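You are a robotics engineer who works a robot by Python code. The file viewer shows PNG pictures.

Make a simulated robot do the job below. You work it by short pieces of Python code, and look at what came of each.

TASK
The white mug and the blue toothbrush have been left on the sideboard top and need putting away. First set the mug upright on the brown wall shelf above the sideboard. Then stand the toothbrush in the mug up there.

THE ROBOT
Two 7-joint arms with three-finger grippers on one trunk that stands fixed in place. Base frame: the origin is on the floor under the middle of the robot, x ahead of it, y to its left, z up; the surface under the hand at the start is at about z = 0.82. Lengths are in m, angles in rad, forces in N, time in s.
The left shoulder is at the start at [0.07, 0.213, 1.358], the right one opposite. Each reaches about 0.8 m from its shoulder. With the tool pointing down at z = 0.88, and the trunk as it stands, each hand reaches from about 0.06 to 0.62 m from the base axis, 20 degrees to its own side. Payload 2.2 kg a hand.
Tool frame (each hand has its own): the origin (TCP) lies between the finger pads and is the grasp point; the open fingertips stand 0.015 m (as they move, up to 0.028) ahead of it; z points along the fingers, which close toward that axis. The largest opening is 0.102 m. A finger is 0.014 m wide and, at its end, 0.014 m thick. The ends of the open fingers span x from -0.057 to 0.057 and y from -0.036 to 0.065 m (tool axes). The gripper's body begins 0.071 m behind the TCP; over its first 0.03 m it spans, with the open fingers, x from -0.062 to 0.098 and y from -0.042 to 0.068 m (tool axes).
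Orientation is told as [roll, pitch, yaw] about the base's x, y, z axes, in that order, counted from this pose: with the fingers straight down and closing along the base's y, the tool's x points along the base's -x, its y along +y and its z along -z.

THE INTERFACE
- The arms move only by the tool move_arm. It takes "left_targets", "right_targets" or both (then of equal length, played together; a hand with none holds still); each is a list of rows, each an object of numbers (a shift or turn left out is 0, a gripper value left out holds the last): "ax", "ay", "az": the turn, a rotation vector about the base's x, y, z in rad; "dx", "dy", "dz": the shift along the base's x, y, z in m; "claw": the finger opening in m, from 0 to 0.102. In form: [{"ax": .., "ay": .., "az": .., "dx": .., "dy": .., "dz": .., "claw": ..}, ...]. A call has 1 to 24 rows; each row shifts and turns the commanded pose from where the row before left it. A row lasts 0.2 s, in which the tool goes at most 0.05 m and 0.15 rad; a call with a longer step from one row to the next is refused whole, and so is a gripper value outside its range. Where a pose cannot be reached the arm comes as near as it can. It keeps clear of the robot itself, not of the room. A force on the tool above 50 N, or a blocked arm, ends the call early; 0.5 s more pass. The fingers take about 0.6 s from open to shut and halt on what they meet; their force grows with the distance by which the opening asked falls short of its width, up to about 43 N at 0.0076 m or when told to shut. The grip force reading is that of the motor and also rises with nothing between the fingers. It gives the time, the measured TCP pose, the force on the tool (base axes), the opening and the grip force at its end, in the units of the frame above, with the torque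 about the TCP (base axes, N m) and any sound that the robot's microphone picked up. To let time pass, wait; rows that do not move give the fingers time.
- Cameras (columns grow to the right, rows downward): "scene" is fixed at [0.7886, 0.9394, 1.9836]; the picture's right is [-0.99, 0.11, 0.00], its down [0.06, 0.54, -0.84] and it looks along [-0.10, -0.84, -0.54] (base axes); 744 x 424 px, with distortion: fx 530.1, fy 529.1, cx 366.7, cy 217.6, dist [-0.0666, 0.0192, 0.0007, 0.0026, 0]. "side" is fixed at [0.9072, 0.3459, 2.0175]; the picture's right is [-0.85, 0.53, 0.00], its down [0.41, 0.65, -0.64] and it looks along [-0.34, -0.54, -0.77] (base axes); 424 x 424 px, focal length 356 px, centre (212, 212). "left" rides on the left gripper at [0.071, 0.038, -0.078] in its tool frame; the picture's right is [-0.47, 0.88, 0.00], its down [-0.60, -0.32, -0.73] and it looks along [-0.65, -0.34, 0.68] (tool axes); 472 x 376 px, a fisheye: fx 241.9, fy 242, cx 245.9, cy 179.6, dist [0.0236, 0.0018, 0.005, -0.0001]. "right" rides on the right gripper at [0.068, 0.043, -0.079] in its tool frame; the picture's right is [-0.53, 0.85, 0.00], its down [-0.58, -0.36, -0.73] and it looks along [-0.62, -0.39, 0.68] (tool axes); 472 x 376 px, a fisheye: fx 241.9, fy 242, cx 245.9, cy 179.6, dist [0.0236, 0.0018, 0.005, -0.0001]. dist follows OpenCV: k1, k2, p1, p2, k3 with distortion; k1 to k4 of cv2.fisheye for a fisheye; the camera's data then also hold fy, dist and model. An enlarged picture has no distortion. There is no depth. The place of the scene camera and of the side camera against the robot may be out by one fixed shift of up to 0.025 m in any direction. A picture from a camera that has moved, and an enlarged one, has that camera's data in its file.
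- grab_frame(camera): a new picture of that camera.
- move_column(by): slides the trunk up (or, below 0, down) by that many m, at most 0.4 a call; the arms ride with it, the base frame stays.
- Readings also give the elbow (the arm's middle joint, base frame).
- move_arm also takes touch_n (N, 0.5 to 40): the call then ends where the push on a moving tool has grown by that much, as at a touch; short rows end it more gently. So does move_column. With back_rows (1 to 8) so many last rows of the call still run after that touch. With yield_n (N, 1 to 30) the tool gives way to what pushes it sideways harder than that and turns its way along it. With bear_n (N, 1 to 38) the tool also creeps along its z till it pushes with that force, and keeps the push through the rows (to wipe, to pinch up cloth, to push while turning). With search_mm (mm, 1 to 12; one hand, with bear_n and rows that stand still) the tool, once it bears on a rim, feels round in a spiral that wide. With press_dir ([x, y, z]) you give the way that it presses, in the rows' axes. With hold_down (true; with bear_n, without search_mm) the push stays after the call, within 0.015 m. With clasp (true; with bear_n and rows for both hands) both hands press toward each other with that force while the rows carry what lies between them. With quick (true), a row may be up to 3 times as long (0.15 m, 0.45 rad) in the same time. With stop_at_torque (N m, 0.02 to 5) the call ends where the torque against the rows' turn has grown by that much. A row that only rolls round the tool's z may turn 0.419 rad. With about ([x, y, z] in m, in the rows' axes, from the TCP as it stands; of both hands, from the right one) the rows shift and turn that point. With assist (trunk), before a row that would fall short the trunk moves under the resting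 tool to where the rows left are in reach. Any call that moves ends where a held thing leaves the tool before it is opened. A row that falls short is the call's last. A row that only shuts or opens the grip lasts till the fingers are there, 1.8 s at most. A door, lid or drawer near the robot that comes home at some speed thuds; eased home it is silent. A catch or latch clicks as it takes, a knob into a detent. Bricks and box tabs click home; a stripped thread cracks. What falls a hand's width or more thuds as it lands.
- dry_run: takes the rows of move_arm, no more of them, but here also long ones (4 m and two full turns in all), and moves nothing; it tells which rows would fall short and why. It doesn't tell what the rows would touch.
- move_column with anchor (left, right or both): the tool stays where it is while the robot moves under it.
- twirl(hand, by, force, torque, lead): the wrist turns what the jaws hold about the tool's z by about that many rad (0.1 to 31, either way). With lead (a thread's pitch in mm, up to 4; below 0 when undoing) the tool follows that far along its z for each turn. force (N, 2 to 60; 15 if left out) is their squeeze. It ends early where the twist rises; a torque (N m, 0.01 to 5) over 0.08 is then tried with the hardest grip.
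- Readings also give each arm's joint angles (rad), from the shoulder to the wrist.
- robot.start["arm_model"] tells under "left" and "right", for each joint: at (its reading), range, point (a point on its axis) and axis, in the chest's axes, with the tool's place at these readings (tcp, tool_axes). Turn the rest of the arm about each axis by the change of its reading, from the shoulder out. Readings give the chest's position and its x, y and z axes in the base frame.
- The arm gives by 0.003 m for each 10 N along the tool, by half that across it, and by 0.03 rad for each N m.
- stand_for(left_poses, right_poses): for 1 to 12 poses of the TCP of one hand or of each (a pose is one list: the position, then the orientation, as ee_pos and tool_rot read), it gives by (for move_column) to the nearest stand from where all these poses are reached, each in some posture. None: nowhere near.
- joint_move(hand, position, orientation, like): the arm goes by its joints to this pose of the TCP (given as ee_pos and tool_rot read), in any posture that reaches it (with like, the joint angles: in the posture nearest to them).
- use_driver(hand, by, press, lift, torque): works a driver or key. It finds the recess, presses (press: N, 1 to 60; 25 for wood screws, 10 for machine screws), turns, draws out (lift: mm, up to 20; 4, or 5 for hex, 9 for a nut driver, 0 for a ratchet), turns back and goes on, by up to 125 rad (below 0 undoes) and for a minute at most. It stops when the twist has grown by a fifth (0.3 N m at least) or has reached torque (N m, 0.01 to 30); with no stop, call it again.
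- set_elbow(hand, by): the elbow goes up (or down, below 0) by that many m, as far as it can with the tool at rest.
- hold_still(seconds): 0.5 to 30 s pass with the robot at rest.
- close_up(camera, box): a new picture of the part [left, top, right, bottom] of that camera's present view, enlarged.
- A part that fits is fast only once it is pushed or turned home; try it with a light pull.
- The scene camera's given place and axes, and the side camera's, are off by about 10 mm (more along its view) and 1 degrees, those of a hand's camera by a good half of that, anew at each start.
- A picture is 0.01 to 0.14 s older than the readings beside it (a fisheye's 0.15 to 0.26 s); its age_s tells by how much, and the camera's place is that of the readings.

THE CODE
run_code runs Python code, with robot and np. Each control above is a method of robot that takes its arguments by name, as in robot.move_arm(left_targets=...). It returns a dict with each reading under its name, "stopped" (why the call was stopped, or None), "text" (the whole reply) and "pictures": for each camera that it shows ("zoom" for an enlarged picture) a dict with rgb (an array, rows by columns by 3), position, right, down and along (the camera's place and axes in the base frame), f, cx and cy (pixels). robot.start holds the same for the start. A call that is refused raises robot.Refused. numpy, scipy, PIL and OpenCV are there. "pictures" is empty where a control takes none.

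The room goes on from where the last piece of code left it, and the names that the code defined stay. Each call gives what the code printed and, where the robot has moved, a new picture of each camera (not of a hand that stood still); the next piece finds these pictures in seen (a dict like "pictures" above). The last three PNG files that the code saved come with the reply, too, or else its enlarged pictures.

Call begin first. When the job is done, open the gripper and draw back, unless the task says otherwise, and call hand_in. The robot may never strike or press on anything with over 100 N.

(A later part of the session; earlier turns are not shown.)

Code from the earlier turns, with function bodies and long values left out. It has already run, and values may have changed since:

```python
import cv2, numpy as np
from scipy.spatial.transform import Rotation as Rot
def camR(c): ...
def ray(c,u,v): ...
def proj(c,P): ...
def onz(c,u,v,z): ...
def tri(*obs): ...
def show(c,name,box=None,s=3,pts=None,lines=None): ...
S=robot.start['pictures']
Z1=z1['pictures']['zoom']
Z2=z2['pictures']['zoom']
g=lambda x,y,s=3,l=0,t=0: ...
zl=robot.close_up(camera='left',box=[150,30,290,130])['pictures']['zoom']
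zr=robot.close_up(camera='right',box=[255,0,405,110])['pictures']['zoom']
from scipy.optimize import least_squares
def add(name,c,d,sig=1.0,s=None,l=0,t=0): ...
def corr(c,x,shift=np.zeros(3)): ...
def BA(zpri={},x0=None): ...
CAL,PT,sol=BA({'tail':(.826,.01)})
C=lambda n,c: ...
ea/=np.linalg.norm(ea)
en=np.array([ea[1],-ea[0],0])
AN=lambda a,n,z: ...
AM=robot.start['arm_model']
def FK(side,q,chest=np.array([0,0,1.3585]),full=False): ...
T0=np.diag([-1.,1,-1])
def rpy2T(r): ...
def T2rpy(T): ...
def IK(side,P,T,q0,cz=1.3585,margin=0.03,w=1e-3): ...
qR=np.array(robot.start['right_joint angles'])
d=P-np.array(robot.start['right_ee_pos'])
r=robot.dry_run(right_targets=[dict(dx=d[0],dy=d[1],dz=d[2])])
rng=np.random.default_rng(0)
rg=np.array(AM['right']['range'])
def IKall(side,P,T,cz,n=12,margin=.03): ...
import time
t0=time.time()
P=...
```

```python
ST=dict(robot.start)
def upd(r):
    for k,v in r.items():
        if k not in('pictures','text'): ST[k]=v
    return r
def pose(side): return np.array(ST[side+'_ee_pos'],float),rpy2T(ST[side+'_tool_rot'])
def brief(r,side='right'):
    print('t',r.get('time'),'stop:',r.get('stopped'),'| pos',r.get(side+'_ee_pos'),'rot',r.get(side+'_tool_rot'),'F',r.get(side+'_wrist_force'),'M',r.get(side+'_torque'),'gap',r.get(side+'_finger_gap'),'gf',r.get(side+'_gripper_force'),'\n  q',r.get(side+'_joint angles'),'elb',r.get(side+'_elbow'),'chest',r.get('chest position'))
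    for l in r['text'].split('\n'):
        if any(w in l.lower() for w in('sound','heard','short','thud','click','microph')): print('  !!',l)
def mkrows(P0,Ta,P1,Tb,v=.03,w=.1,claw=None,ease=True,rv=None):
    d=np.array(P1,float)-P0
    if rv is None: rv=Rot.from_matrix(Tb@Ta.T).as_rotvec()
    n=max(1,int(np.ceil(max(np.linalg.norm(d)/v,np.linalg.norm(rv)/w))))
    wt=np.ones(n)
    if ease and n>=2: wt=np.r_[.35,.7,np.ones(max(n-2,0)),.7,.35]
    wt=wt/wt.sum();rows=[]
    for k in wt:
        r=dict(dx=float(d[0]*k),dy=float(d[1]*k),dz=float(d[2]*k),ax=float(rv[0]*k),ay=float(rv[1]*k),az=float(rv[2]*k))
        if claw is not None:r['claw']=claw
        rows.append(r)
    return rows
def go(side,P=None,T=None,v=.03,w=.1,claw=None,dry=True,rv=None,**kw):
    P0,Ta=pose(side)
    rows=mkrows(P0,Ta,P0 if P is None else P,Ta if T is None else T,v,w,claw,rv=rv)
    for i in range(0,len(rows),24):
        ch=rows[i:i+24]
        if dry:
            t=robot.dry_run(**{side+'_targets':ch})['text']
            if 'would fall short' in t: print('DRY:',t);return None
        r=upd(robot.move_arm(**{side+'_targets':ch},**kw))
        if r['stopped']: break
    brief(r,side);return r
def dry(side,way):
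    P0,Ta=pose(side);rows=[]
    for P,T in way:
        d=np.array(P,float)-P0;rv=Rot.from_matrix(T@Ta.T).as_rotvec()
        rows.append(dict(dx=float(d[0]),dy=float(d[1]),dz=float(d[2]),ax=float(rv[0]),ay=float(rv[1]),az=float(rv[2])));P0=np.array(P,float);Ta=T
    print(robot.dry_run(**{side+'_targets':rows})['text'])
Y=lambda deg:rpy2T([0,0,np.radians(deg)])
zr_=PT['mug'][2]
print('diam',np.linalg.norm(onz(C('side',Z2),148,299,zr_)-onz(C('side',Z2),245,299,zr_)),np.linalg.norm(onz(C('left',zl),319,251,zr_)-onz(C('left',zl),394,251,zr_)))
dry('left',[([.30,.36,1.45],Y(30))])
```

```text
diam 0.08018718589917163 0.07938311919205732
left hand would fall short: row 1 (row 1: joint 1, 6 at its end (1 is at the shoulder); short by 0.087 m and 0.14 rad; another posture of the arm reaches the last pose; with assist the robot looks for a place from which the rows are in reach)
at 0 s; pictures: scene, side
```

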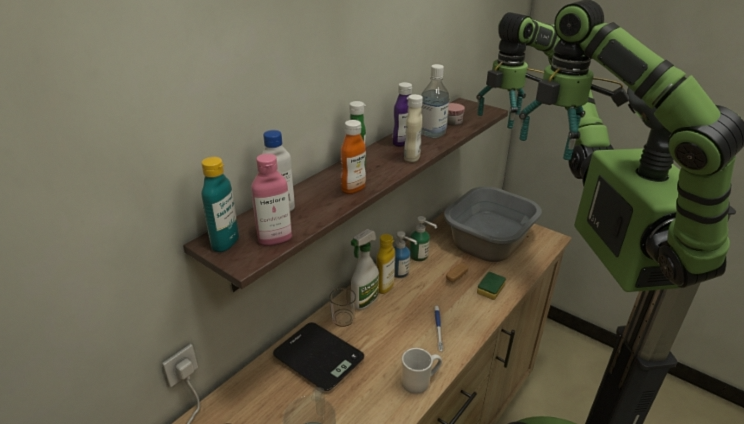

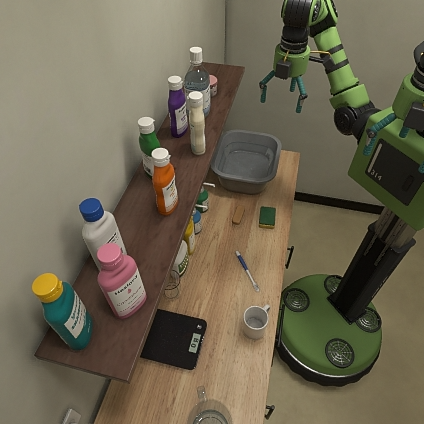

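```python
for P,y in (([.40,.30,1.45],0),([.38,.35,1.40],0),([.42,.25,1.45],0),([.35,.38,1.35],0),([.40,.30,1.50],0)):
    print(P,y);dry('left',[(P,Y(y))])
```

```text
[0.4, 0.3, 1.45] 0
every row is in reach
[0.38, 0.35, 1.4] 0
every row is in reach
[0.42, 0.25, 1.45] 0
every row is in reach
[0.35, 0.38, 1.35] 0
every row is in reach
[0.4, 0.3, 1.5] 0
every row is in reach
at 0 s; pictures: scene, side
```

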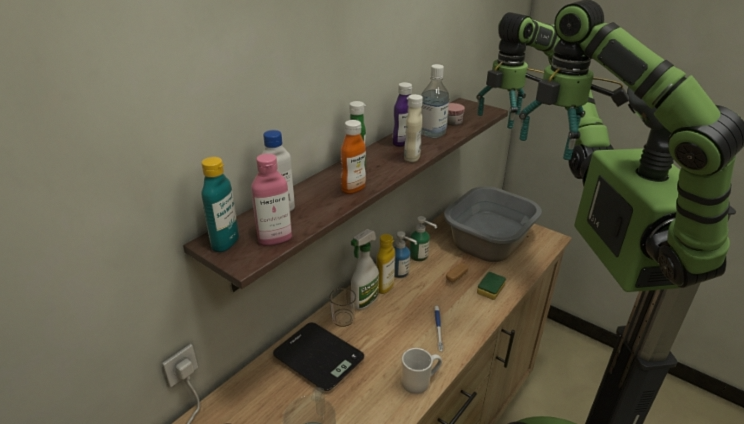

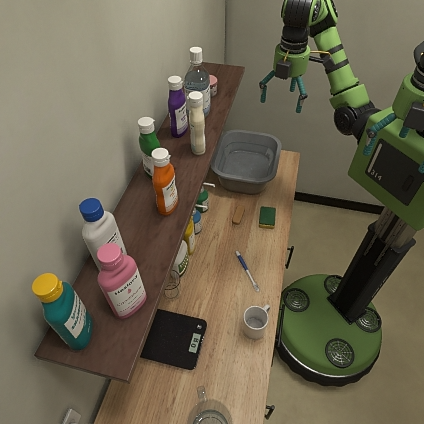

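```python
go('left',[.36,.36,1.40],Y(0))
r=upd(robot.move_column(by=0.044));brief(r);print(r['trunk travel left (down, up)'])
for y in (-60,-90,-120,-165):
    print(y);dry('right',[(AN(-.1,.45,1.42),Y(y/2)),(AN(-.355,.50,1.385),Y(y)),(AN(-.355,.665,1.375),Y(y)),(AN(-.355,.665,1.34),Y(y)),(AN(-.355,.665,1.40),Y(y)),(AN(-.355,.60,1.41),Y(y))])
```

```text
t 3.1 stop: None | pos [0.3605, 0.3586, 1.4002] rot [-0.003, -0.001, -0.001] F [-0.5, -0.6, -0.3] M [-0.01, -0.03, 0.01] gap 0.1 gf 0.1 
  q [2.724, 1.157, -2.124, 1.765, -1.04, 2.004, -2.539] elb [0.1433, 0.4773, 1.4835] chest [0.0005, -0.0007, 1.3586]
t 4.5 stop: None | pos [0.3074, -0.2772, 1.5152] rot [0.001, 0.0, 0.002] F [0.1, -0.5, 0.1] M [-0.02, -0.04, -0.02] gap 0.0997 gf 0.0 
  q [0.005, 2.334, 0.681, 1.778, -0.628, 1.883, -2.494] elb [0.0892, -0.4165, 1.6192] chest [0.0002, 0.0, 1.3991]
[-0.939, 0.001]
-60
every row is in reach
-90
every row is in reach
-120
every row is in reach
-165
every row is in reach
at 4 s; pictures: scene, right, left, side
```

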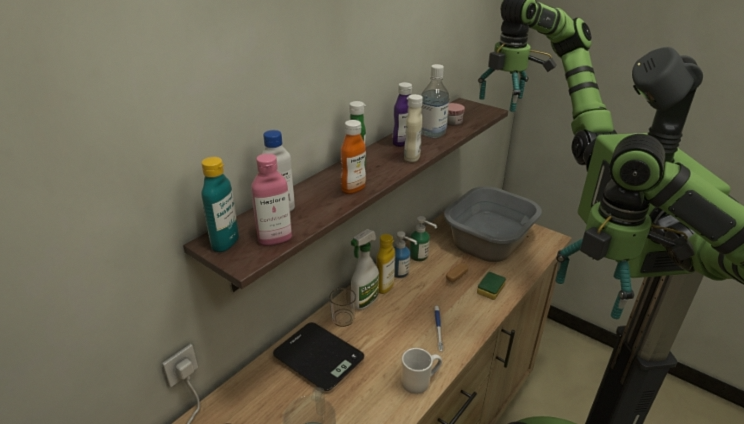

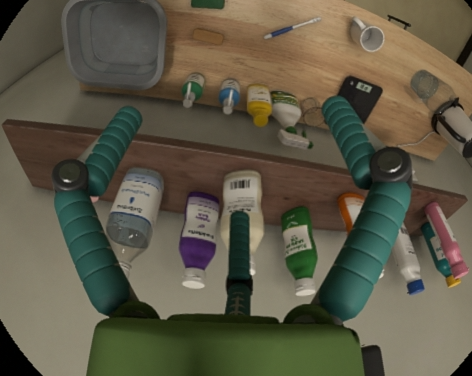

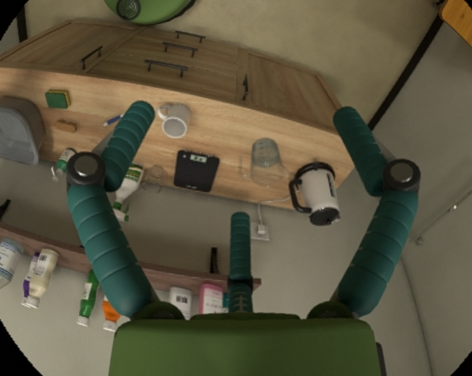

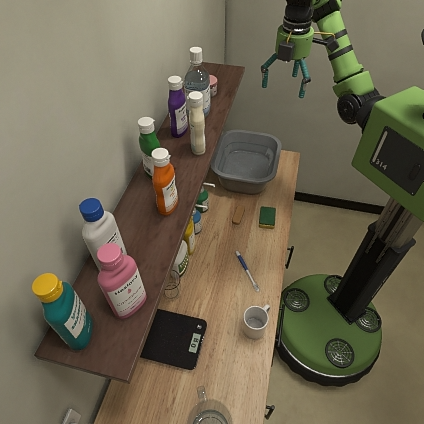

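```python
R1=seen['right'];L1=seen['left']
def onplane(c,u,v,nrm,dd):
    o,d=ray(c,u,v);return o+d*(dd-o@nrm)/(d@nrm)
an=lambda p:np.array([p@ea,p@en,p[2]])
wa=an(onplane(C('side',S['side']),225.5,30,en,.797));print(wa,an(onplane(C('scene',S['scene']),510,150,en,.797)))
if wa[0]<-.65:
    go('right',AN(-.1,.45,1.45),Y(-45));R2=robot.grab_frame(camera='right')['pictures']['right']
    go('right',AN(-.355,.50,1.42),Y(-90))
```

```text
[-0.9905  0.797   1.1853] [-1.011   0.797   0.8664]
t 7.1 stop: None | pos [0.2475, -0.388, 1.4493] rot [0.0, -0.003, -0.788] F [-0.3, 0.0, 0.2] M [-0.01, -0.01, 0.04] gap 0.0997 gf 0.0 
  q [0.599, 2.232, -0.054, 2.011, -0.785, 1.834, -2.032] elb [-0.0107, -0.4517, 1.5701] chest [0.0001, 0.0001, 1.4017]
t 9.8 stop: None | pos [0.0997, -0.6057, 1.4195] rot [0.003, 0.006, -1.57] F [0.0, 0.3, 0.1] M [-0.01, 0.02, -0.01] gap 0.0997 gf 0.1 
  q [0.986, 2.402, -0.812, 1.532, -1.133, 1.899, -2.204] elb [-0.0921, -0.4332, 1.5327] chest [0.0001, 0.0001, 1.4012]
at 10 s; pictures: scene, right, side
```

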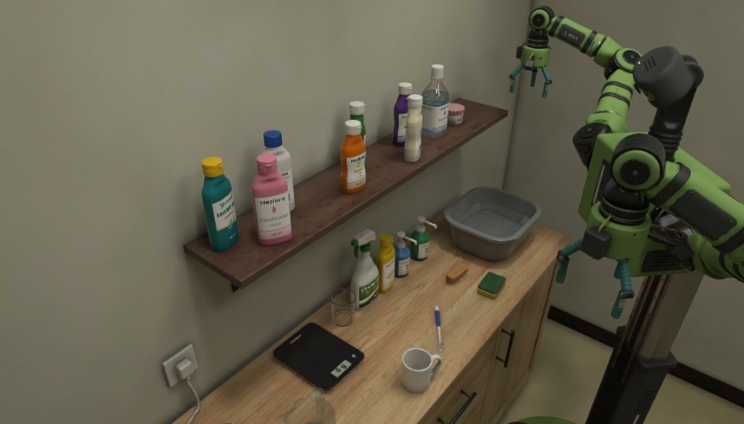

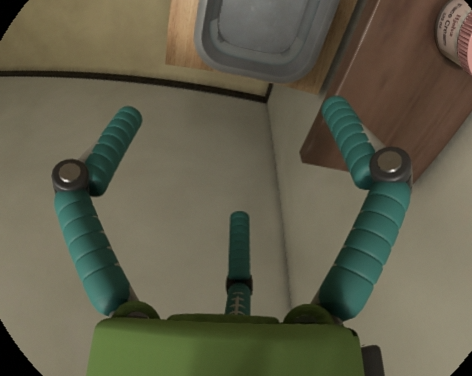

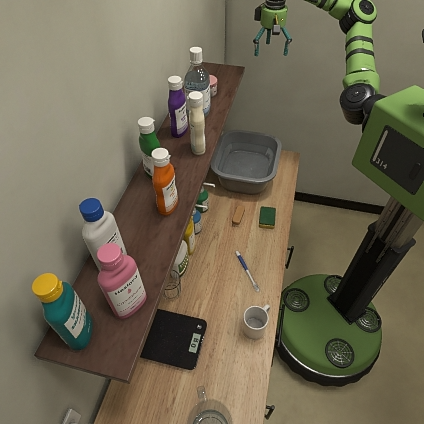

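```python
R3=seen['right']
def seg(A,B,n=30): return np.linspace(A,B,n)
def circ(c,r,n=40): return np.array([c+r*np.array([np.cos(t),np.sin(t),0]) for t in np.linspace(0,2*np.pi,n)])
def shelf_lines(): return [seg(PT['FR'],PT['FL']),seg(PT['FR'],PT['BR']),seg(PT['BR'],PT['BL']),seg(PT['FL'],PT['BL']),circ(AN(-.355,.665,1.284),.04)]
show(C('right',R3),'a.png',box=[236,0,472,220],s=4,lines=shelf_lines())
show(C('right',R2),'b.png',s=2,lines=shelf_lines())
show(C('right',R1),'c.png',s=3,lines=shelf_lines())
```

```text
at 10 s; pictures: a.png, b.png, c.png
```

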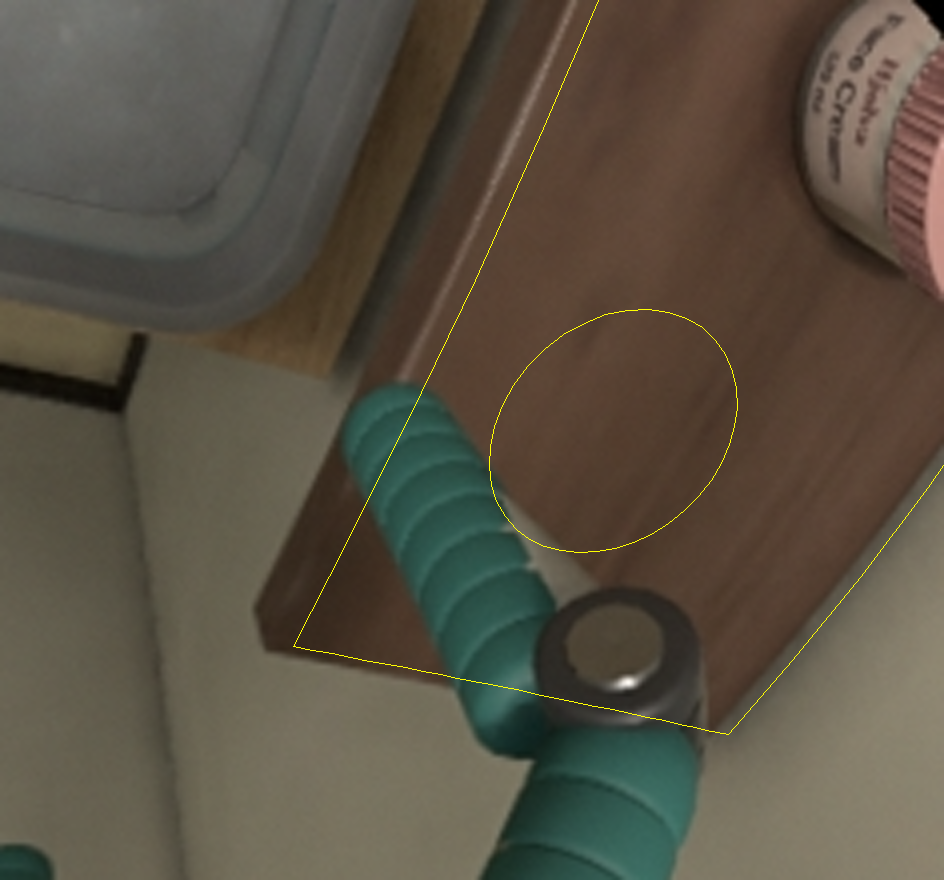

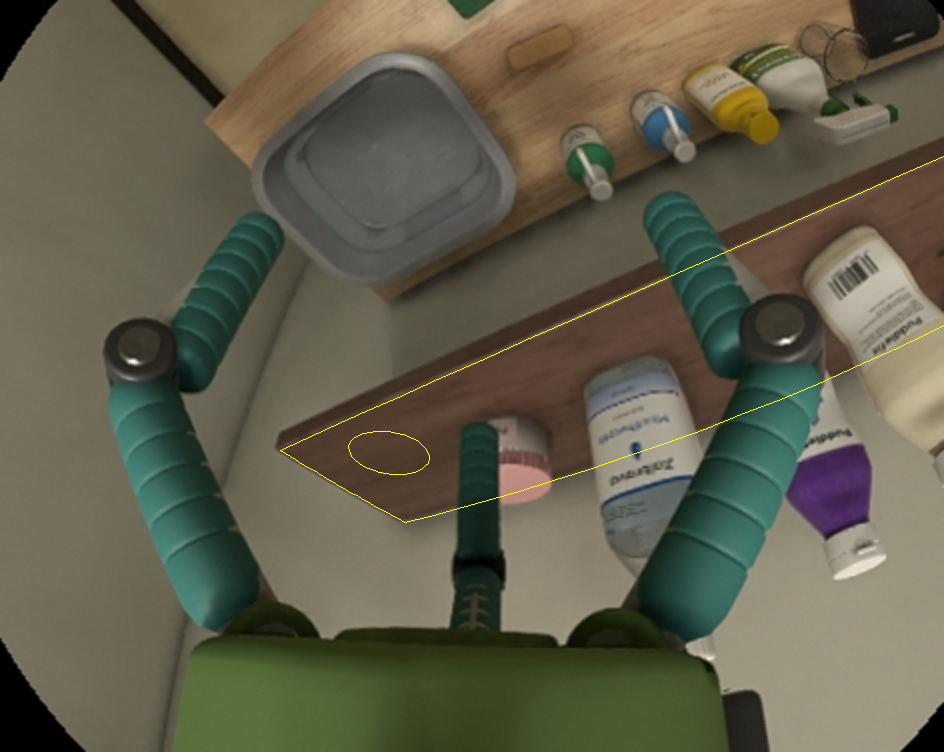

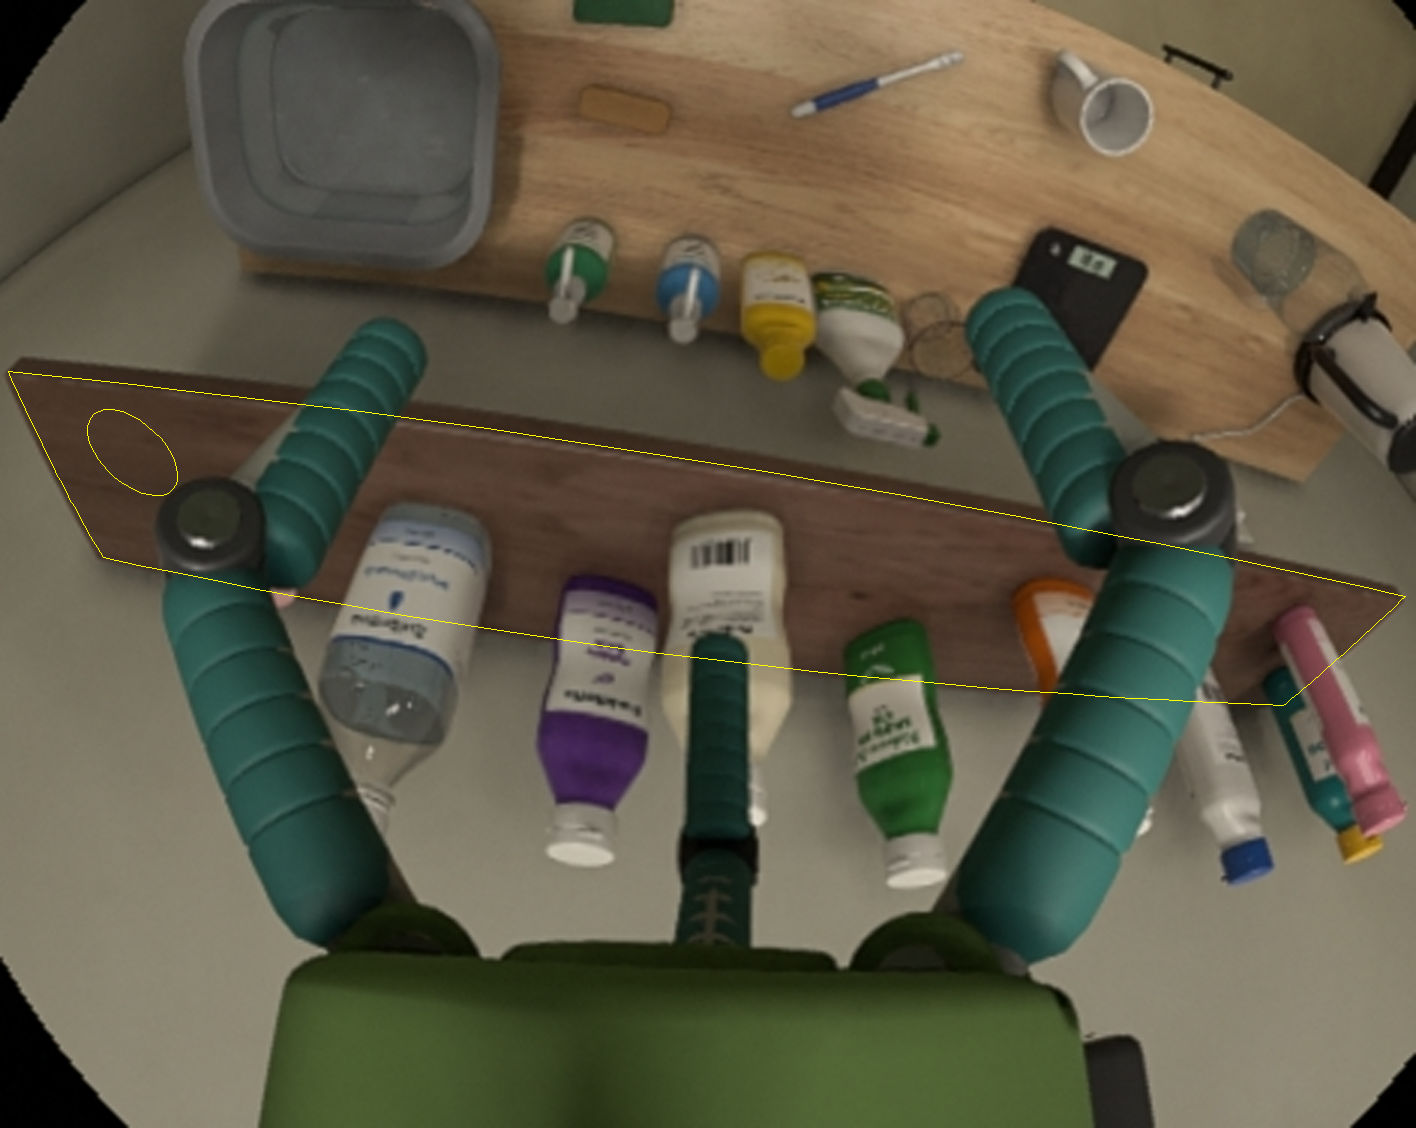

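```python
add('right',R3,{'FR':(265,648)},1.0,s=4,l=236)
add('right',R2,{'FR':(278,448),'BR':(405,521),'SFR':(206,123),'purple':(859,563)},1.0,s=2)
add('right',R1,{'FR':(7,370),'BR':(103,556),'FL':(1403,597),'purple':(580,853),'green':(917,878),'mug':(1117,116),'tail':(793,113),'head':(963,57),'T':(1055,249)},1.0,s=3)
add('right',R3,{'SFR':(165,64)},1.5)
CAL,PT,sol=BA({'tail':(.826,.01)})
print('cost',sol.cost,np.abs(sol.fun).max())
for k,v in CAL.items():print(k,v)
for k,v in PT.items():print(k,v,an(v))
go('right',AN(-.36,.665,1.375),Y(-90),v=.02)
```

```text
cost 17.027654493949044 2.106579944117944
scene (array([-0.0011,  0.0018, -0.0027,  0.0039, -0.0002,  0.0045]), array([ 0.0011,  0.0016, -0.0127]))
side (array([ 0.0004, -0.0004,  0.0082, -0.0024,  0.0117,  0.0007]), array([ 0.0011,  0.0016, -0.0127]))
left (array([-0.0013,  0.0005, -0.0046, -0.0011, -0.0001, -0.0127]), array([0., 0., 0.]))
right (array([ 0.0023, -0.0006, -0.005 ,  0.0005, -0.0002, -0.0061]), array([0., 0., 0.]))
BL [ 1.0887 -0.0401  1.282 ] [0.7416 0.798  1.282 ]
BR [ 0.2427 -0.868   1.2878] [-0.442   0.7855  1.2878]
FL [0.9496 0.0991 1.2801] [0.7417 0.6012 1.2801]
FR [ 0.1005 -0.7423  1.2821] [-0.4537  0.5961  1.2821]
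SFR [-0.1733 -0.6028  0.8176] [-0.5487  0.3039  0.8176]
T [ 0.7076 -0.085   0.8349] [0.4404 0.5604 0.8349]
blue1 [ 0.43   -0.2554  0.8234] [0.1235 0.4846 0.8234]
blue2 [ 0.4405 -0.1859  0.8225] [0.1802 0.4429 0.8225]
bluecap [ 0.8772 -0.1602  1.4858] [0.5072 0.7334 1.4858]
cream [ 0.5062 -0.4063  1.4677] [0.0708 0.6452 1.4677]
green [ 0.6675 -0.3743  1.4669] [0.2075 0.7366 1.4669]
head [ 0.4556 -0.0924  0.8206] [0.2569 0.3875 0.8206]
jar [ 0.3167 -0.665   1.3329] [-0.2461  0.6943  1.3329]
mug [0.5505 0.0117 0.9093] [0.3976 0.3809 0.9093]
orange [ 0.6896 -0.2458  1.4681] [0.314  0.6614 1.4681]
pink [ 0.8846 -0.0395  1.488 ] [0.5977 0.6532 1.488 ]
purple [ 0.5151 -0.5102  1.4674] [0.0037 0.725  1.4674]
tail [ 0.4256 -0.2787  0.8202] [0.104  0.4979 0.8202]
water [ 0.4092 -0.5723  1.4997] [-0.1152  0.694   1.4997]
yellow [ 0.994  -0.036   1.4865] [0.6776 0.7282 1.4865]
t 12.7 stop: None | pos [0.2172, -0.7233, 1.3748] rot [-0.004, -0.003, -1.572] F [-0.2, -0.2, 0.2] M [0.0, -0.01, 0.0] gap 0.0997 gf 0.1 
  q [0.15, 2.007, -0.374, 0.707, -1.14, 1.77, -2.506] elb [0.0786, -0.49, 1.5254] chest [0.0, 0.0001, 1.4017]
at 13 s; pictures: scene, right, side
```

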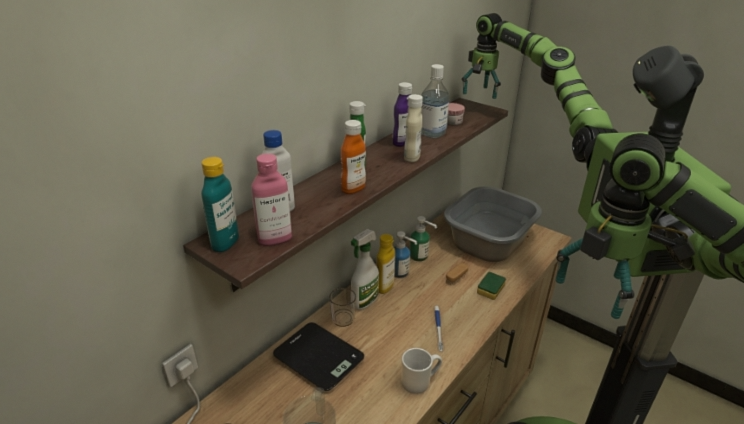

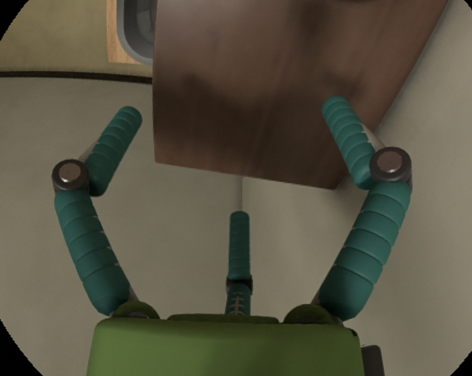

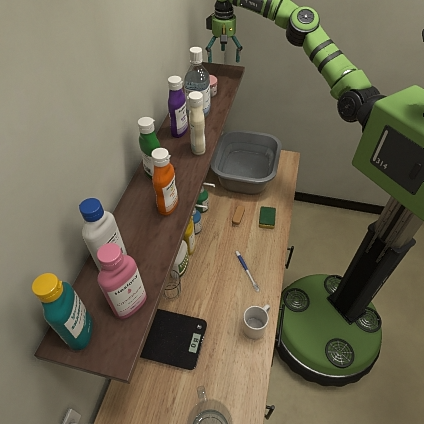

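```python
R4=seen['right']
add('right',R4,{'FR':(156,162),'BR':(335,188),'SFR':(108,62)},1.2)
go('right',AN(-.35,.46,1.39),Y(-90))
go('right',AN(0.0,.40,1.33),Y(-80))
go('right',AN(0.25,.36,1.28),Y(-73))
r=upd(robot.move_column(by=-0.2));brief(r)
```

```text
t 15.1 stop: None | pos [0.0779, -0.5743, 1.3899] rot [0.0, -0.002, -1.57] F [-0.2, 0.1, 0.4] M [0.02, 0.03, -0.01] gap 0.0997 gf 0.2 
  q [1.066, 2.552, -0.946, 1.765, -1.093, 1.782, -2.173] elb [-0.128, -0.4004, 1.5295] chest [0.0001, -0.0001, 1.4017]
t 18.7 stop: None | pos [0.2814, -0.2826, 1.3297] rot [-0.003, -0.002, -1.391] F [-0.2, 0.8, 0.2] M [-0.02, 0.02, 0.01] gap 0.0997 gf 0.0 
  q [0.18, 2.199, 0.171, 2.398, -0.88, 1.36, -1.002] elb [0.0641, -0.4546, 1.5816] chest [0.0001, 0.0001, 1.4018]
DRY: right hand would fall short: row 10, 11 (row 10: joint 1, 2 at its end (1 is at the shoulder); short by 0.009 m and 0.0 rad; another posture of the arm reaches the last pose; with assist the robot looks for a place from which the rows are in reach)
t 21.6 stop: None | pos [0.2825, -0.2839, 1.1298] rot [-0.001, 0.0, -1.391] F [0.0, 0.1, -0.1] M [-0.02, -0.02, 0.04] gap 0.0997 gf 0.1 
  q [0.185, 2.208, 0.162, 2.4, -0.878, 1.347, -1.009] elb [0.0644, -0.4519, 1.3899] chest [0.0002, -0.0007, 1.2036]
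at 22 s; pictures: scene, right, left, side
```

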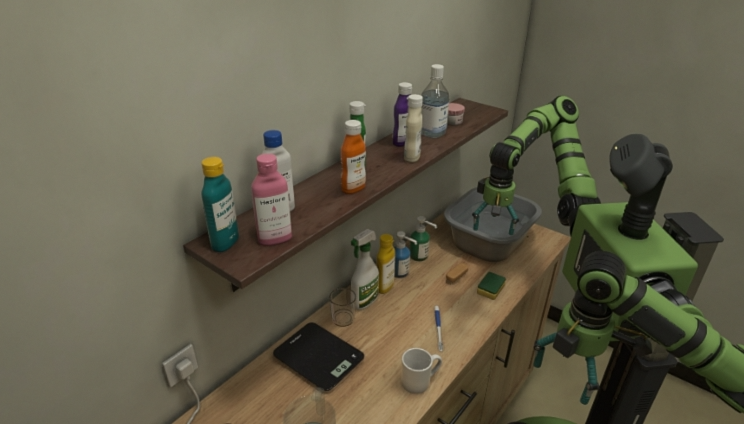

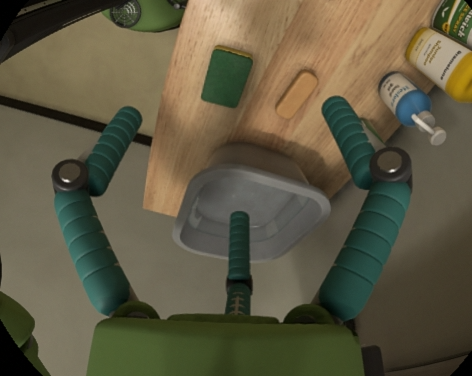

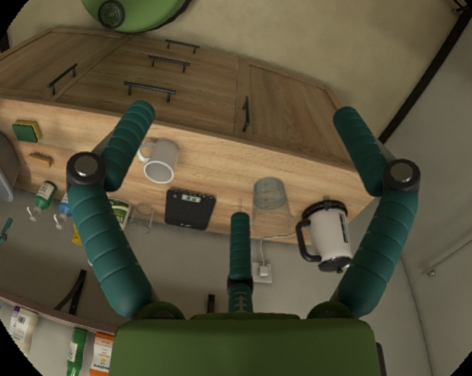

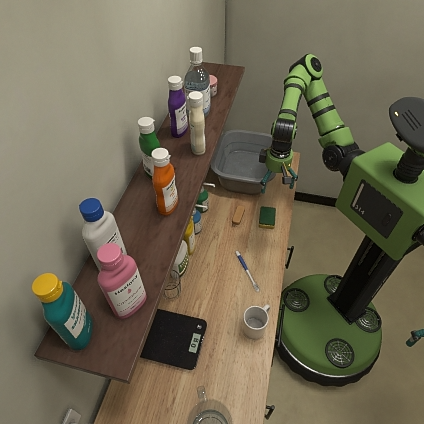

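```python
R5=seen['right'];L2=seen['left']
M0=PT['mug'].copy()
dry('right',[(AN(.1,.40,1.03),Y(-73)),(AN(.25,.39,1.0),Y(-73)),([M0[0],M0[1],.98],Y(-73)),([M0[0],M0[1],.87],Y(-73))])
r=upd(robot.set_elbow(hand='right',by=-0.12));brief(r)
dry('right',[(AN(.1,.40,1.03),Y(-73)),(AN(.25,.39,1.0),Y(-73)),([M0[0],M0[1],.98],Y(-73)),([M0[0],M0[1],.87],Y(-73))])
```

```text
right hand would fall short: row 2, 3, 4 (row 2: joint 1, 2 at its end (1 is at the shoulder); short by 0.023 m and 0.0 rad; another posture of the arm reaches the last pose; with assist the robot looks for a place from which the rows are in reach)
t 23.6 stop: None | pos [0.2828, -0.2833, 1.1302] rot [-0.001, 0.0, -1.391] F [-0.1, -0.8, 0.6] M [-0.01, -0.02, -0.02] gap 0.0997 gf 0.0 
  q [-0.494, 1.784, 1.051, 2.395, -1.031, 1.784, -0.71] elb [0.1254, -0.5027, 1.2706] chest [-0.0004, 0.0001, 1.2012]
right hand would fall short: row 2, 3, 4 (row 2: joint 1, 2 at its end (1 is at the shoulder); short by 0.021 m and 0.0 rad; another posture of the arm reaches the last pose; with assist the robot looks for a place from which the rows are in reach)
at 24 s; pictures: scene, side
```

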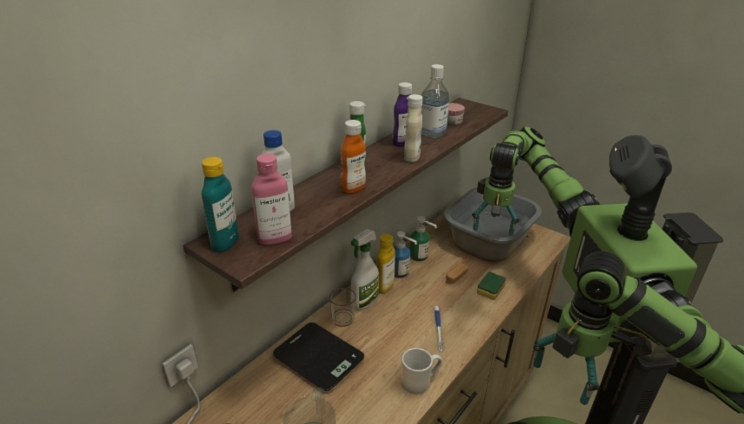

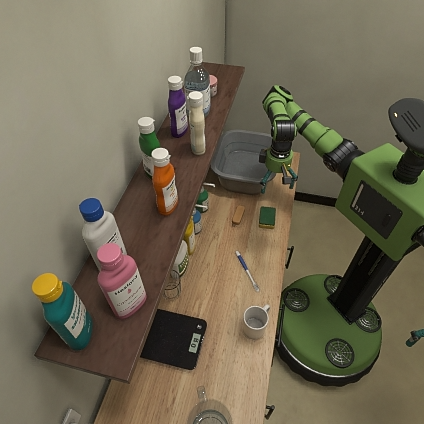

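```python
def sim_joint(q0,q1,cz,n=21):
    out=[]
    for s in np.linspace(0,1,n):
        P,T,pts=FK('right',q0+(q1-q0)*s,np.array([0,0,cz]),full=True)
        out.append(np.r_[an(P),np.degrees(np.arccos(-T[2,2])),an(pts[5]),an(pts[3])])
    return np.array(out)
q0=np.array(ST['right_joint angles']);cz=ST['chest position'][2]
for P in ([M0[0],M0[1],.98],[M0[0],M0[1],.87]):
    print(IK('right',np.array(P),Y(-73),np.array([1.3,0.0,-1.0,1.0,-1,1.5,-.5]),cz))
for P in (AN(0,.36,1.10),AN(.1,.33,1.05)):
    q1,e1,e2=IK('right',P,Y(-73),np.array([1.0,1.3,-.7,2.2,-1,1.8,-.7]),cz)
    print(q1,e1,e2);print(sim_joint(q0,q1,cz,11).round(3))
```

```text
(array([ 1.5312,  0.0656, -1.5265,  1.0515, -1.6258,  1.5873, -0.8827]), np.float64(1.4186433253382624e-06), np.float64(1.411708055076608e-05))
(array([ 1.3581,  0.022 , -1.6284,  0.9376, -1.7075,  1.3959, -0.9336]), np.float64(2.4531700968257974e-06), np.float64(1.4504342500088926e-05))
[ 1.3637  1.2587 -0.777   2.4833 -1.0531  1.9771 -0.5492] 0.012634143413646638 0.05697508074792173
[[-0.001  0.4    1.132  0.074 -0.001  0.4    1.345 -0.267  0.444  1.272]
 [-0.014  0.403  1.129  0.736 -0.015  0.406  1.342 -0.282  0.436  1.262]
 [-0.023  0.404  1.125  2.138 -0.027  0.41   1.338 -0.292  0.431  1.249]
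 [-0.028  0.402  1.12   3.9   -0.036  0.414  1.333 -0.297  0.429  1.233]
 [-0.029  0.398  1.114  5.699 -0.04   0.416  1.327 -0.297  0.431  1.218]
 [-0.026  0.393  1.109  7.218 -0.04   0.416  1.321 -0.293  0.435  1.203]
 [-0.02   0.388  1.106  8.161 -0.035  0.414  1.317 -0.284  0.442  1.192]
 [-0.013  0.382  1.103  8.279 -0.026  0.41   1.315 -0.271  0.451  1.185]
 [-0.006  0.376  1.103  7.4   -0.014  0.403  1.314 -0.255  0.461  1.183]
 [ 0.001  0.372  1.104  5.506 -0.001  0.392  1.316 -0.237  0.471  1.188]
 [ 0.006  0.369  1.106  3.264  0.012  0.38   1.319 -0.219  0.479  1.198]]
[ 1.2601  0.8187 -0.951   2.4662 -1.3965  1.9771 -0.2499] 4.653166643922673e-06 3.315187077499134e-05
code18:6: RuntimeWarning: invalid value encountered in arccos
  out.append(np.r_[an(P),np.degrees(np.arccos(-T[2,2])),an(pts[5]),an(pts[3])])
[[-0.001  0.4    1.132  0.074 -0.001  0.4    1.345 -0.267  0.444  1.272]
 [-0.015  0.408  1.12   2.051 -0.02   0.414  1.333 -0.286  0.436  1.249]
 [-0.022  0.411  1.106  4.97  -0.033  0.425  1.318 -0.296  0.432  1.221]
 [-0.02   0.408  1.09   8.222 -0.039  0.432  1.301 -0.296  0.432  1.191]
 [-0.01   0.402  1.076 11.266 -0.034  0.436  1.285 -0.286  0.437  1.163]
 [ 0.007  0.392  1.064 13.566 -0.021  0.434  1.271 -0.267  0.446  1.139]
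 [ 0.027  0.38   1.055 14.624 -0.     0.426  1.262 -0.24   0.457  1.121]
 [ 0.049  0.366  1.051 14.026  0.025  0.412  1.258 -0.207  0.47   1.113]
 [ 0.069  0.352  1.049 11.471  0.052  0.391  1.258 -0.169  0.483  1.114]
 [ 0.087  0.339  1.049  6.801  0.078  0.363  1.261 -0.13   0.493  1.127]
 [ 0.1    0.33   1.05     nan  0.1    0.33   1.264 -0.092  0.499  1.149]]
at 24 s; pictures: none, as the robot has not moved
```

```python
P=AN(.08,.39,1.03)
q1,e1,e2=IK('right',P,Y(-73),np.array([1.2,.9,-1.1,2.2,-1.3,1.7,-.3]),cz)
print(q1,e1,e2);sj=sim_joint(q0,q1,cz,11);print(sj.round(3))
r=upd(robot.joint_move(hand='right',position=P.tolist(),orientation=[0,0,float(np.radians(-73))],like=q1.tolist()));brief(r)
dz=1.4015-ST['chest position'][2]
dry('right',[(AN(.25,.39,1.0),Y(-73)),([M0[0],M0[1],.98],Y(-73)),([M0[0],M0[1],.87],Y(-73)),([M0[0],M0[1],1.0],Y(-73)),(AN(.08,.39,1.05),Y(-73)),(AN(-.35,.42,1.08),Y(-90)),(AN(-.36,.48,1.375-dz),Y(-90)),(AN(-.36,.665,1.375-dz),Y(-90)),(AN(-.36,.665,1.34-dz),Y(-90)),(AN(-.36,.665,1.40-dz),Y(-90))])
```

```text
[ 1.2809  1.087  -1.0659  2.3958 -1.48    1.8359 -0.5803] 1.7374470068597439e-06 9.861630370508153e-06
[[-0.001  0.4    1.132  0.074 -0.001  0.4    1.345 -0.267  0.444  1.272]
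 [-0.012  0.411  1.121  1.171 -0.015  0.414  1.335 -0.283  0.436  1.256]
 [-0.018  0.418  1.108  3.015 -0.026  0.425  1.321 -0.293  0.432  1.237]
 [-0.018  0.421  1.094  5.168 -0.032  0.434  1.306 -0.296  0.432  1.215]
 [-0.012  0.421  1.079  7.26  -0.03   0.44   1.291 -0.293  0.435  1.194]
 [-0.     0.418  1.066  8.914 -0.022  0.443  1.277 -0.283  0.442  1.174]
 [ 0.015  0.412  1.054  9.768 -0.007  0.441  1.264 -0.267  0.451  1.16 ]
 [ 0.033  0.406  1.045  9.506  0.012  0.434  1.255 -0.246  0.462  1.151]
 [ 0.051  0.399  1.038  7.882  0.035  0.423  1.249 -0.221  0.473  1.149]
 [ 0.067  0.393  1.033  4.734  0.058  0.408  1.246 -0.195  0.485  1.154]
 [ 0.08   0.39   1.03     nan  0.08   0.39   1.244 -0.169  0.494  1.168]]
t 27.7 stop: None | pos [0.3323, -0.2192, 1.0313] rot [-0.002, -0.001, -1.275] F [0.0, 0.1, 0.6] M [-0.01, 0.0, 0.02] gap 0.0997 gf 0.1 
  q [1.243, 1.077, -1.033, 2.395, -1.494, 1.854, -0.579] elb [0.2296, -0.4687, 1.1639] chest [-0.0009, 0.0009, 1.2045]
right hand would fall short: row 6, 7 (row 6: joint 4 at its end (1 is at the shoulder); short by 0.361 m and 0.244 rad; another posture of the arm reaches the last pose; with assist the robot looks for a place from which the rows are in reach)
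at 28 s; pictures: scene, right, side
```

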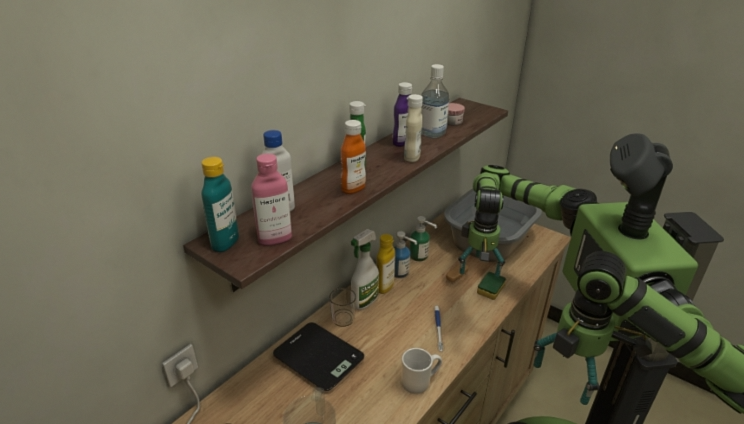

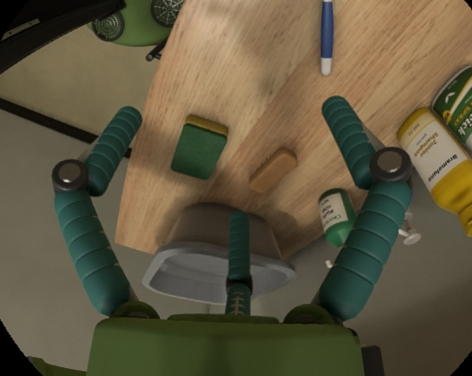

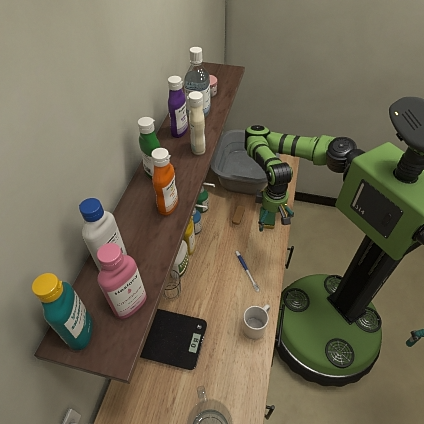

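```python
R6=seen['right']
for zz,nn in ((1.08,.46),(1.15,.45),(1.05,.47)):
    dry('right',[([M0[0],M0[1],.98],Y(-73)),([M0[0],M0[1],.87],Y(-73)),([M0[0],M0[1],1.0],Y(-73)),(AN(.08,nn-.02,zz),Y(-73)),(AN(-.1,nn,zz),Y(-80)),(AN(-.35,nn,zz),Y(-90)),(AN(-.36,.48,1.375-dz),Y(-90)),(AN(-.36,.665,1.375-dz),Y(-90)),(AN(-.36,.665,1.34-dz),Y(-90)),(AN(-.36,.665,1.40-dz),Y(-90))])
go('right',[.47,-.08,1.0],Y(-73))
R7=robot.grab_frame(camera='right')['pictures']['right']
zb1=robot.close_up(camera='right',box=[170,0,370,200])['pictures']['zoom']
go('right',[M0[0]+.01,M0[1]+.05,.99],Y(-73))
zm1=robot.close_up(camera='right',box=[140,0,340,200])['pictures']['zoom']
```

```text
every row is in reach
right hand would fall short: row 5, 6, 7, 8, 9, 10 (row 5: joint 6 at its end (1 is at the shoulder); short by 0.054 m and 0.035 rad; another posture of the arm reaches the last pose; with assist the robot looks for a place from which the rows are in reach)
every row is in reach
t 29.9 stop: None | pos [0.4705, -0.0807, 0.9983] rot [0.0, 0.003, -1.273] F [0.0, 1.1, 0.1] M [0.02, 0.01, 0.0] gap 0.0997 gf 0.1 
  q [1.419, 0.483, -1.356, 1.723, -1.681, 1.73, -0.653] elb [0.3488, -0.3273, 1.1726] chest [0.0002, 0.0004, 1.2071]
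t 32.0 stop: None | pos [0.5597, 0.0635, 0.9904] rot [0.001, 0.001, -1.274] F [0.5, 0.1, -0.6] M [0.01, 0.03, 0.02] gap 0.0997 gf 0.0 
  q [1.501, -0.166, -1.412, 0.733, -1.744, 1.634, -0.979] elb [0.3626, -0.1359, 1.1928] chest [0.0001, 0.0004, 1.2071]
at 32 s; pictures: scene, right, side, 109_zoom.png, 112_zoom.png
```

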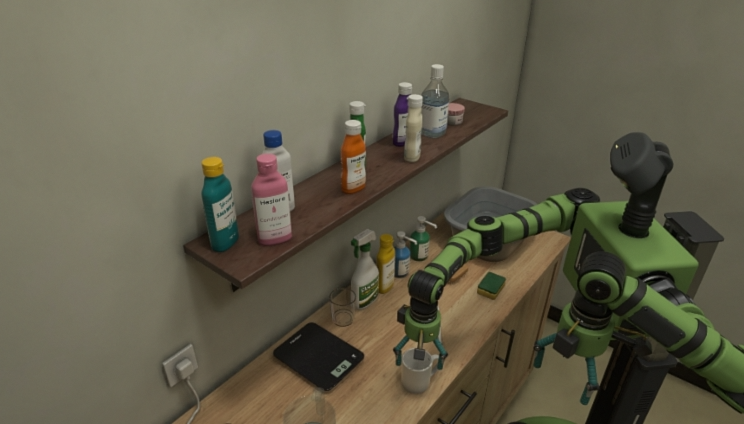

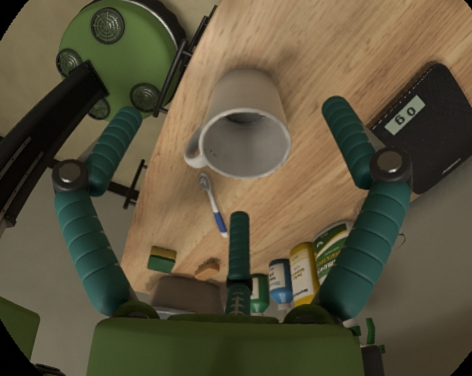

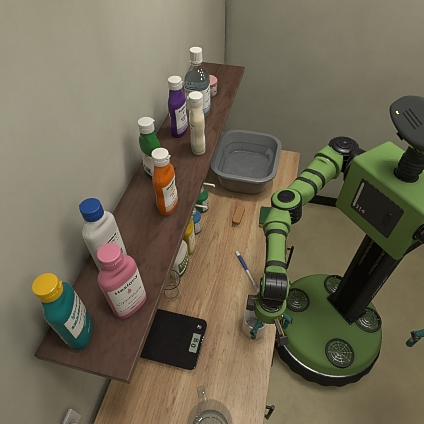

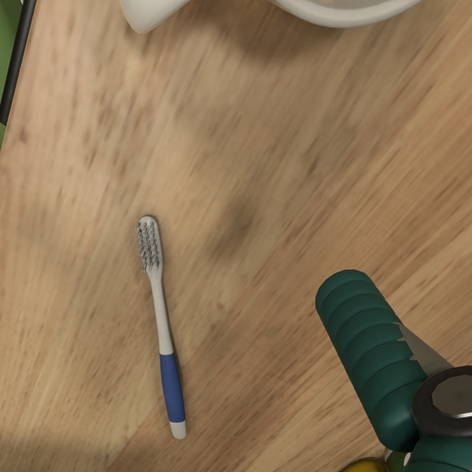

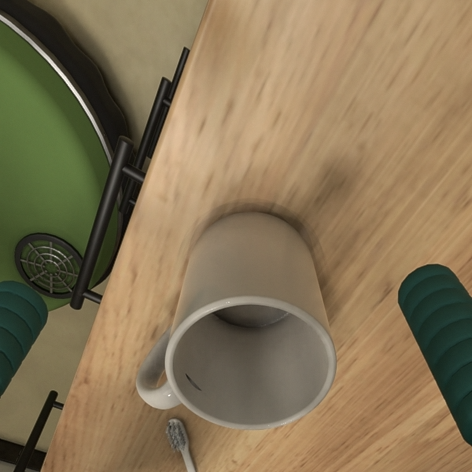

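```python
R8=seen['right']
add('right',zb1,{'head':(147,216),'blue2':(167,354),'blue1':(177,422),'tail':(180,438)},2)
add('right',R6,{'tail':(326,74),'blue1':(326.5,58),'SFR':(115,243)},1.2)
add('right',R5,{'SFR':(143,209)},1.2)
CAL,PT,sol=BA({'tail':(.826,.01)})
print('cost',sol.cost,np.abs(sol.fun).max())
for k,v in CAL.items():print(k,v)
for k in('FR','BR','SFR','tail','blue1','blue2','head','mug'):print(k,PT[k],an(PT[k]))
def fitcirc(obs,x0,fix={}):
    def f(x):
        x=x.copy()
        for k,v in fix.items(): x[k]=v
        r=[]
        for c,pts in obs:
            pp=proj(c,circ(x[:3],x[3],1500))
            for p in pts:
                d=np.linalg.norm(pp-p,axis=1);i=int(np.argmin(d[:-1]));t=pp[i+1]-pp[i];t/=np.linalg.norm(t);e=p-pp[i]
                r.append(t[0]*e[1]-t[1]*e[0])
        return np.array(r)
    s=least_squares(f,np.array(x0,float),x_scale=.001,diff_step=1e-4);x=s.x
    for k,v in fix.items(): x[k]=v
    return x,np.abs(s.fun).max()
mo=lambda:[(C('right',zm1),[(166,367),(336,365),(250,296),(252,430)]),(C('left',zl),[(319,251),(394,251),(356,213),(356,289)]),(C('side',Z2),[(148,299),(245,299),(196,254),(196,345)]),(C('scene',Z1),[(273,243),(376,243),(324,203),(324,284)])]
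x,e=fitcirc(mo(),[*PT['mug'],.04]);print(x,e)
M0=x[:3]
go('right',[M0[0],M0[1],.955],Y(-73),claw=.102,v=.02)
R9=robot.grab_frame(camera='right')['pictures']['right']
show(C('right',R9),'a.png',box=[100,0,400,260],s=4,lines=[circ(M0,x[3]),circ(np.r_[M0[:2],.82],x[3])])
```

```text
cost 19.600174488010673 1.8275972867921177
scene (array([-0.0005,  0.0026, -0.006 ,  0.003 ,  0.0005,  0.0064]), array([ 0.0034,  0.005 , -0.0135]))
side (array([-0.0007, -0.0001,  0.0061, -0.0038,  0.0115,  0.0018]), array([ 0.0034,  0.005 , -0.0135]))
left (array([-0.    ,  0.0004, -0.005 , -0.0019, -0.0016, -0.0111]), array([0., 0., 0.]))
right (array([ 0.0038, -0.0003, -0.0048, -0.0001,  0.0003, -0.0049]), array([0., 0., 0.]))
FR [ 0.1018 -0.7417  1.2831] [-0.4523  0.5965  1.2831]
BR [ 0.2432 -0.8773  1.2846] [-0.4482  0.7925  1.2846]
SFR [-0.1723 -0.6031  0.8188] [-0.5482  0.3047  0.8188]
tail [ 0.4269 -0.278   0.8182] [0.1054 0.4984 0.8182]
blue1 [ 0.4308 -0.2549  0.8208] [0.1245 0.4848 0.8208]
blue2 [ 0.4415 -0.1851  0.8199] [0.1814 0.443  0.8199]
head [ 0.4566 -0.0909  0.8177] [0.2587 0.387  0.8177]
mug [0.5517 0.0133 0.9065] [0.3996 0.3806 0.9065]
[0.5513 0.0141 0.9096 0.0398] 3.388593148435007
t 33.7 stop: None | pos [0.5521, 0.0132, 0.9543] rot [0.002, -0.001, -1.274] F [0.1, 0.0, 0.7] M [0.0, 0.01, 0.0] gap 0.0997 gf 0.1 
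  q [1.422, 0.051, -1.44, 1.031, -1.765, 1.595, -0.901] elb [0.3698, -0.2036, 1.1674] chest [0.0001, 0.0003, 1.2071]
at 34 s; pictures: scene, right, side, a.png
```

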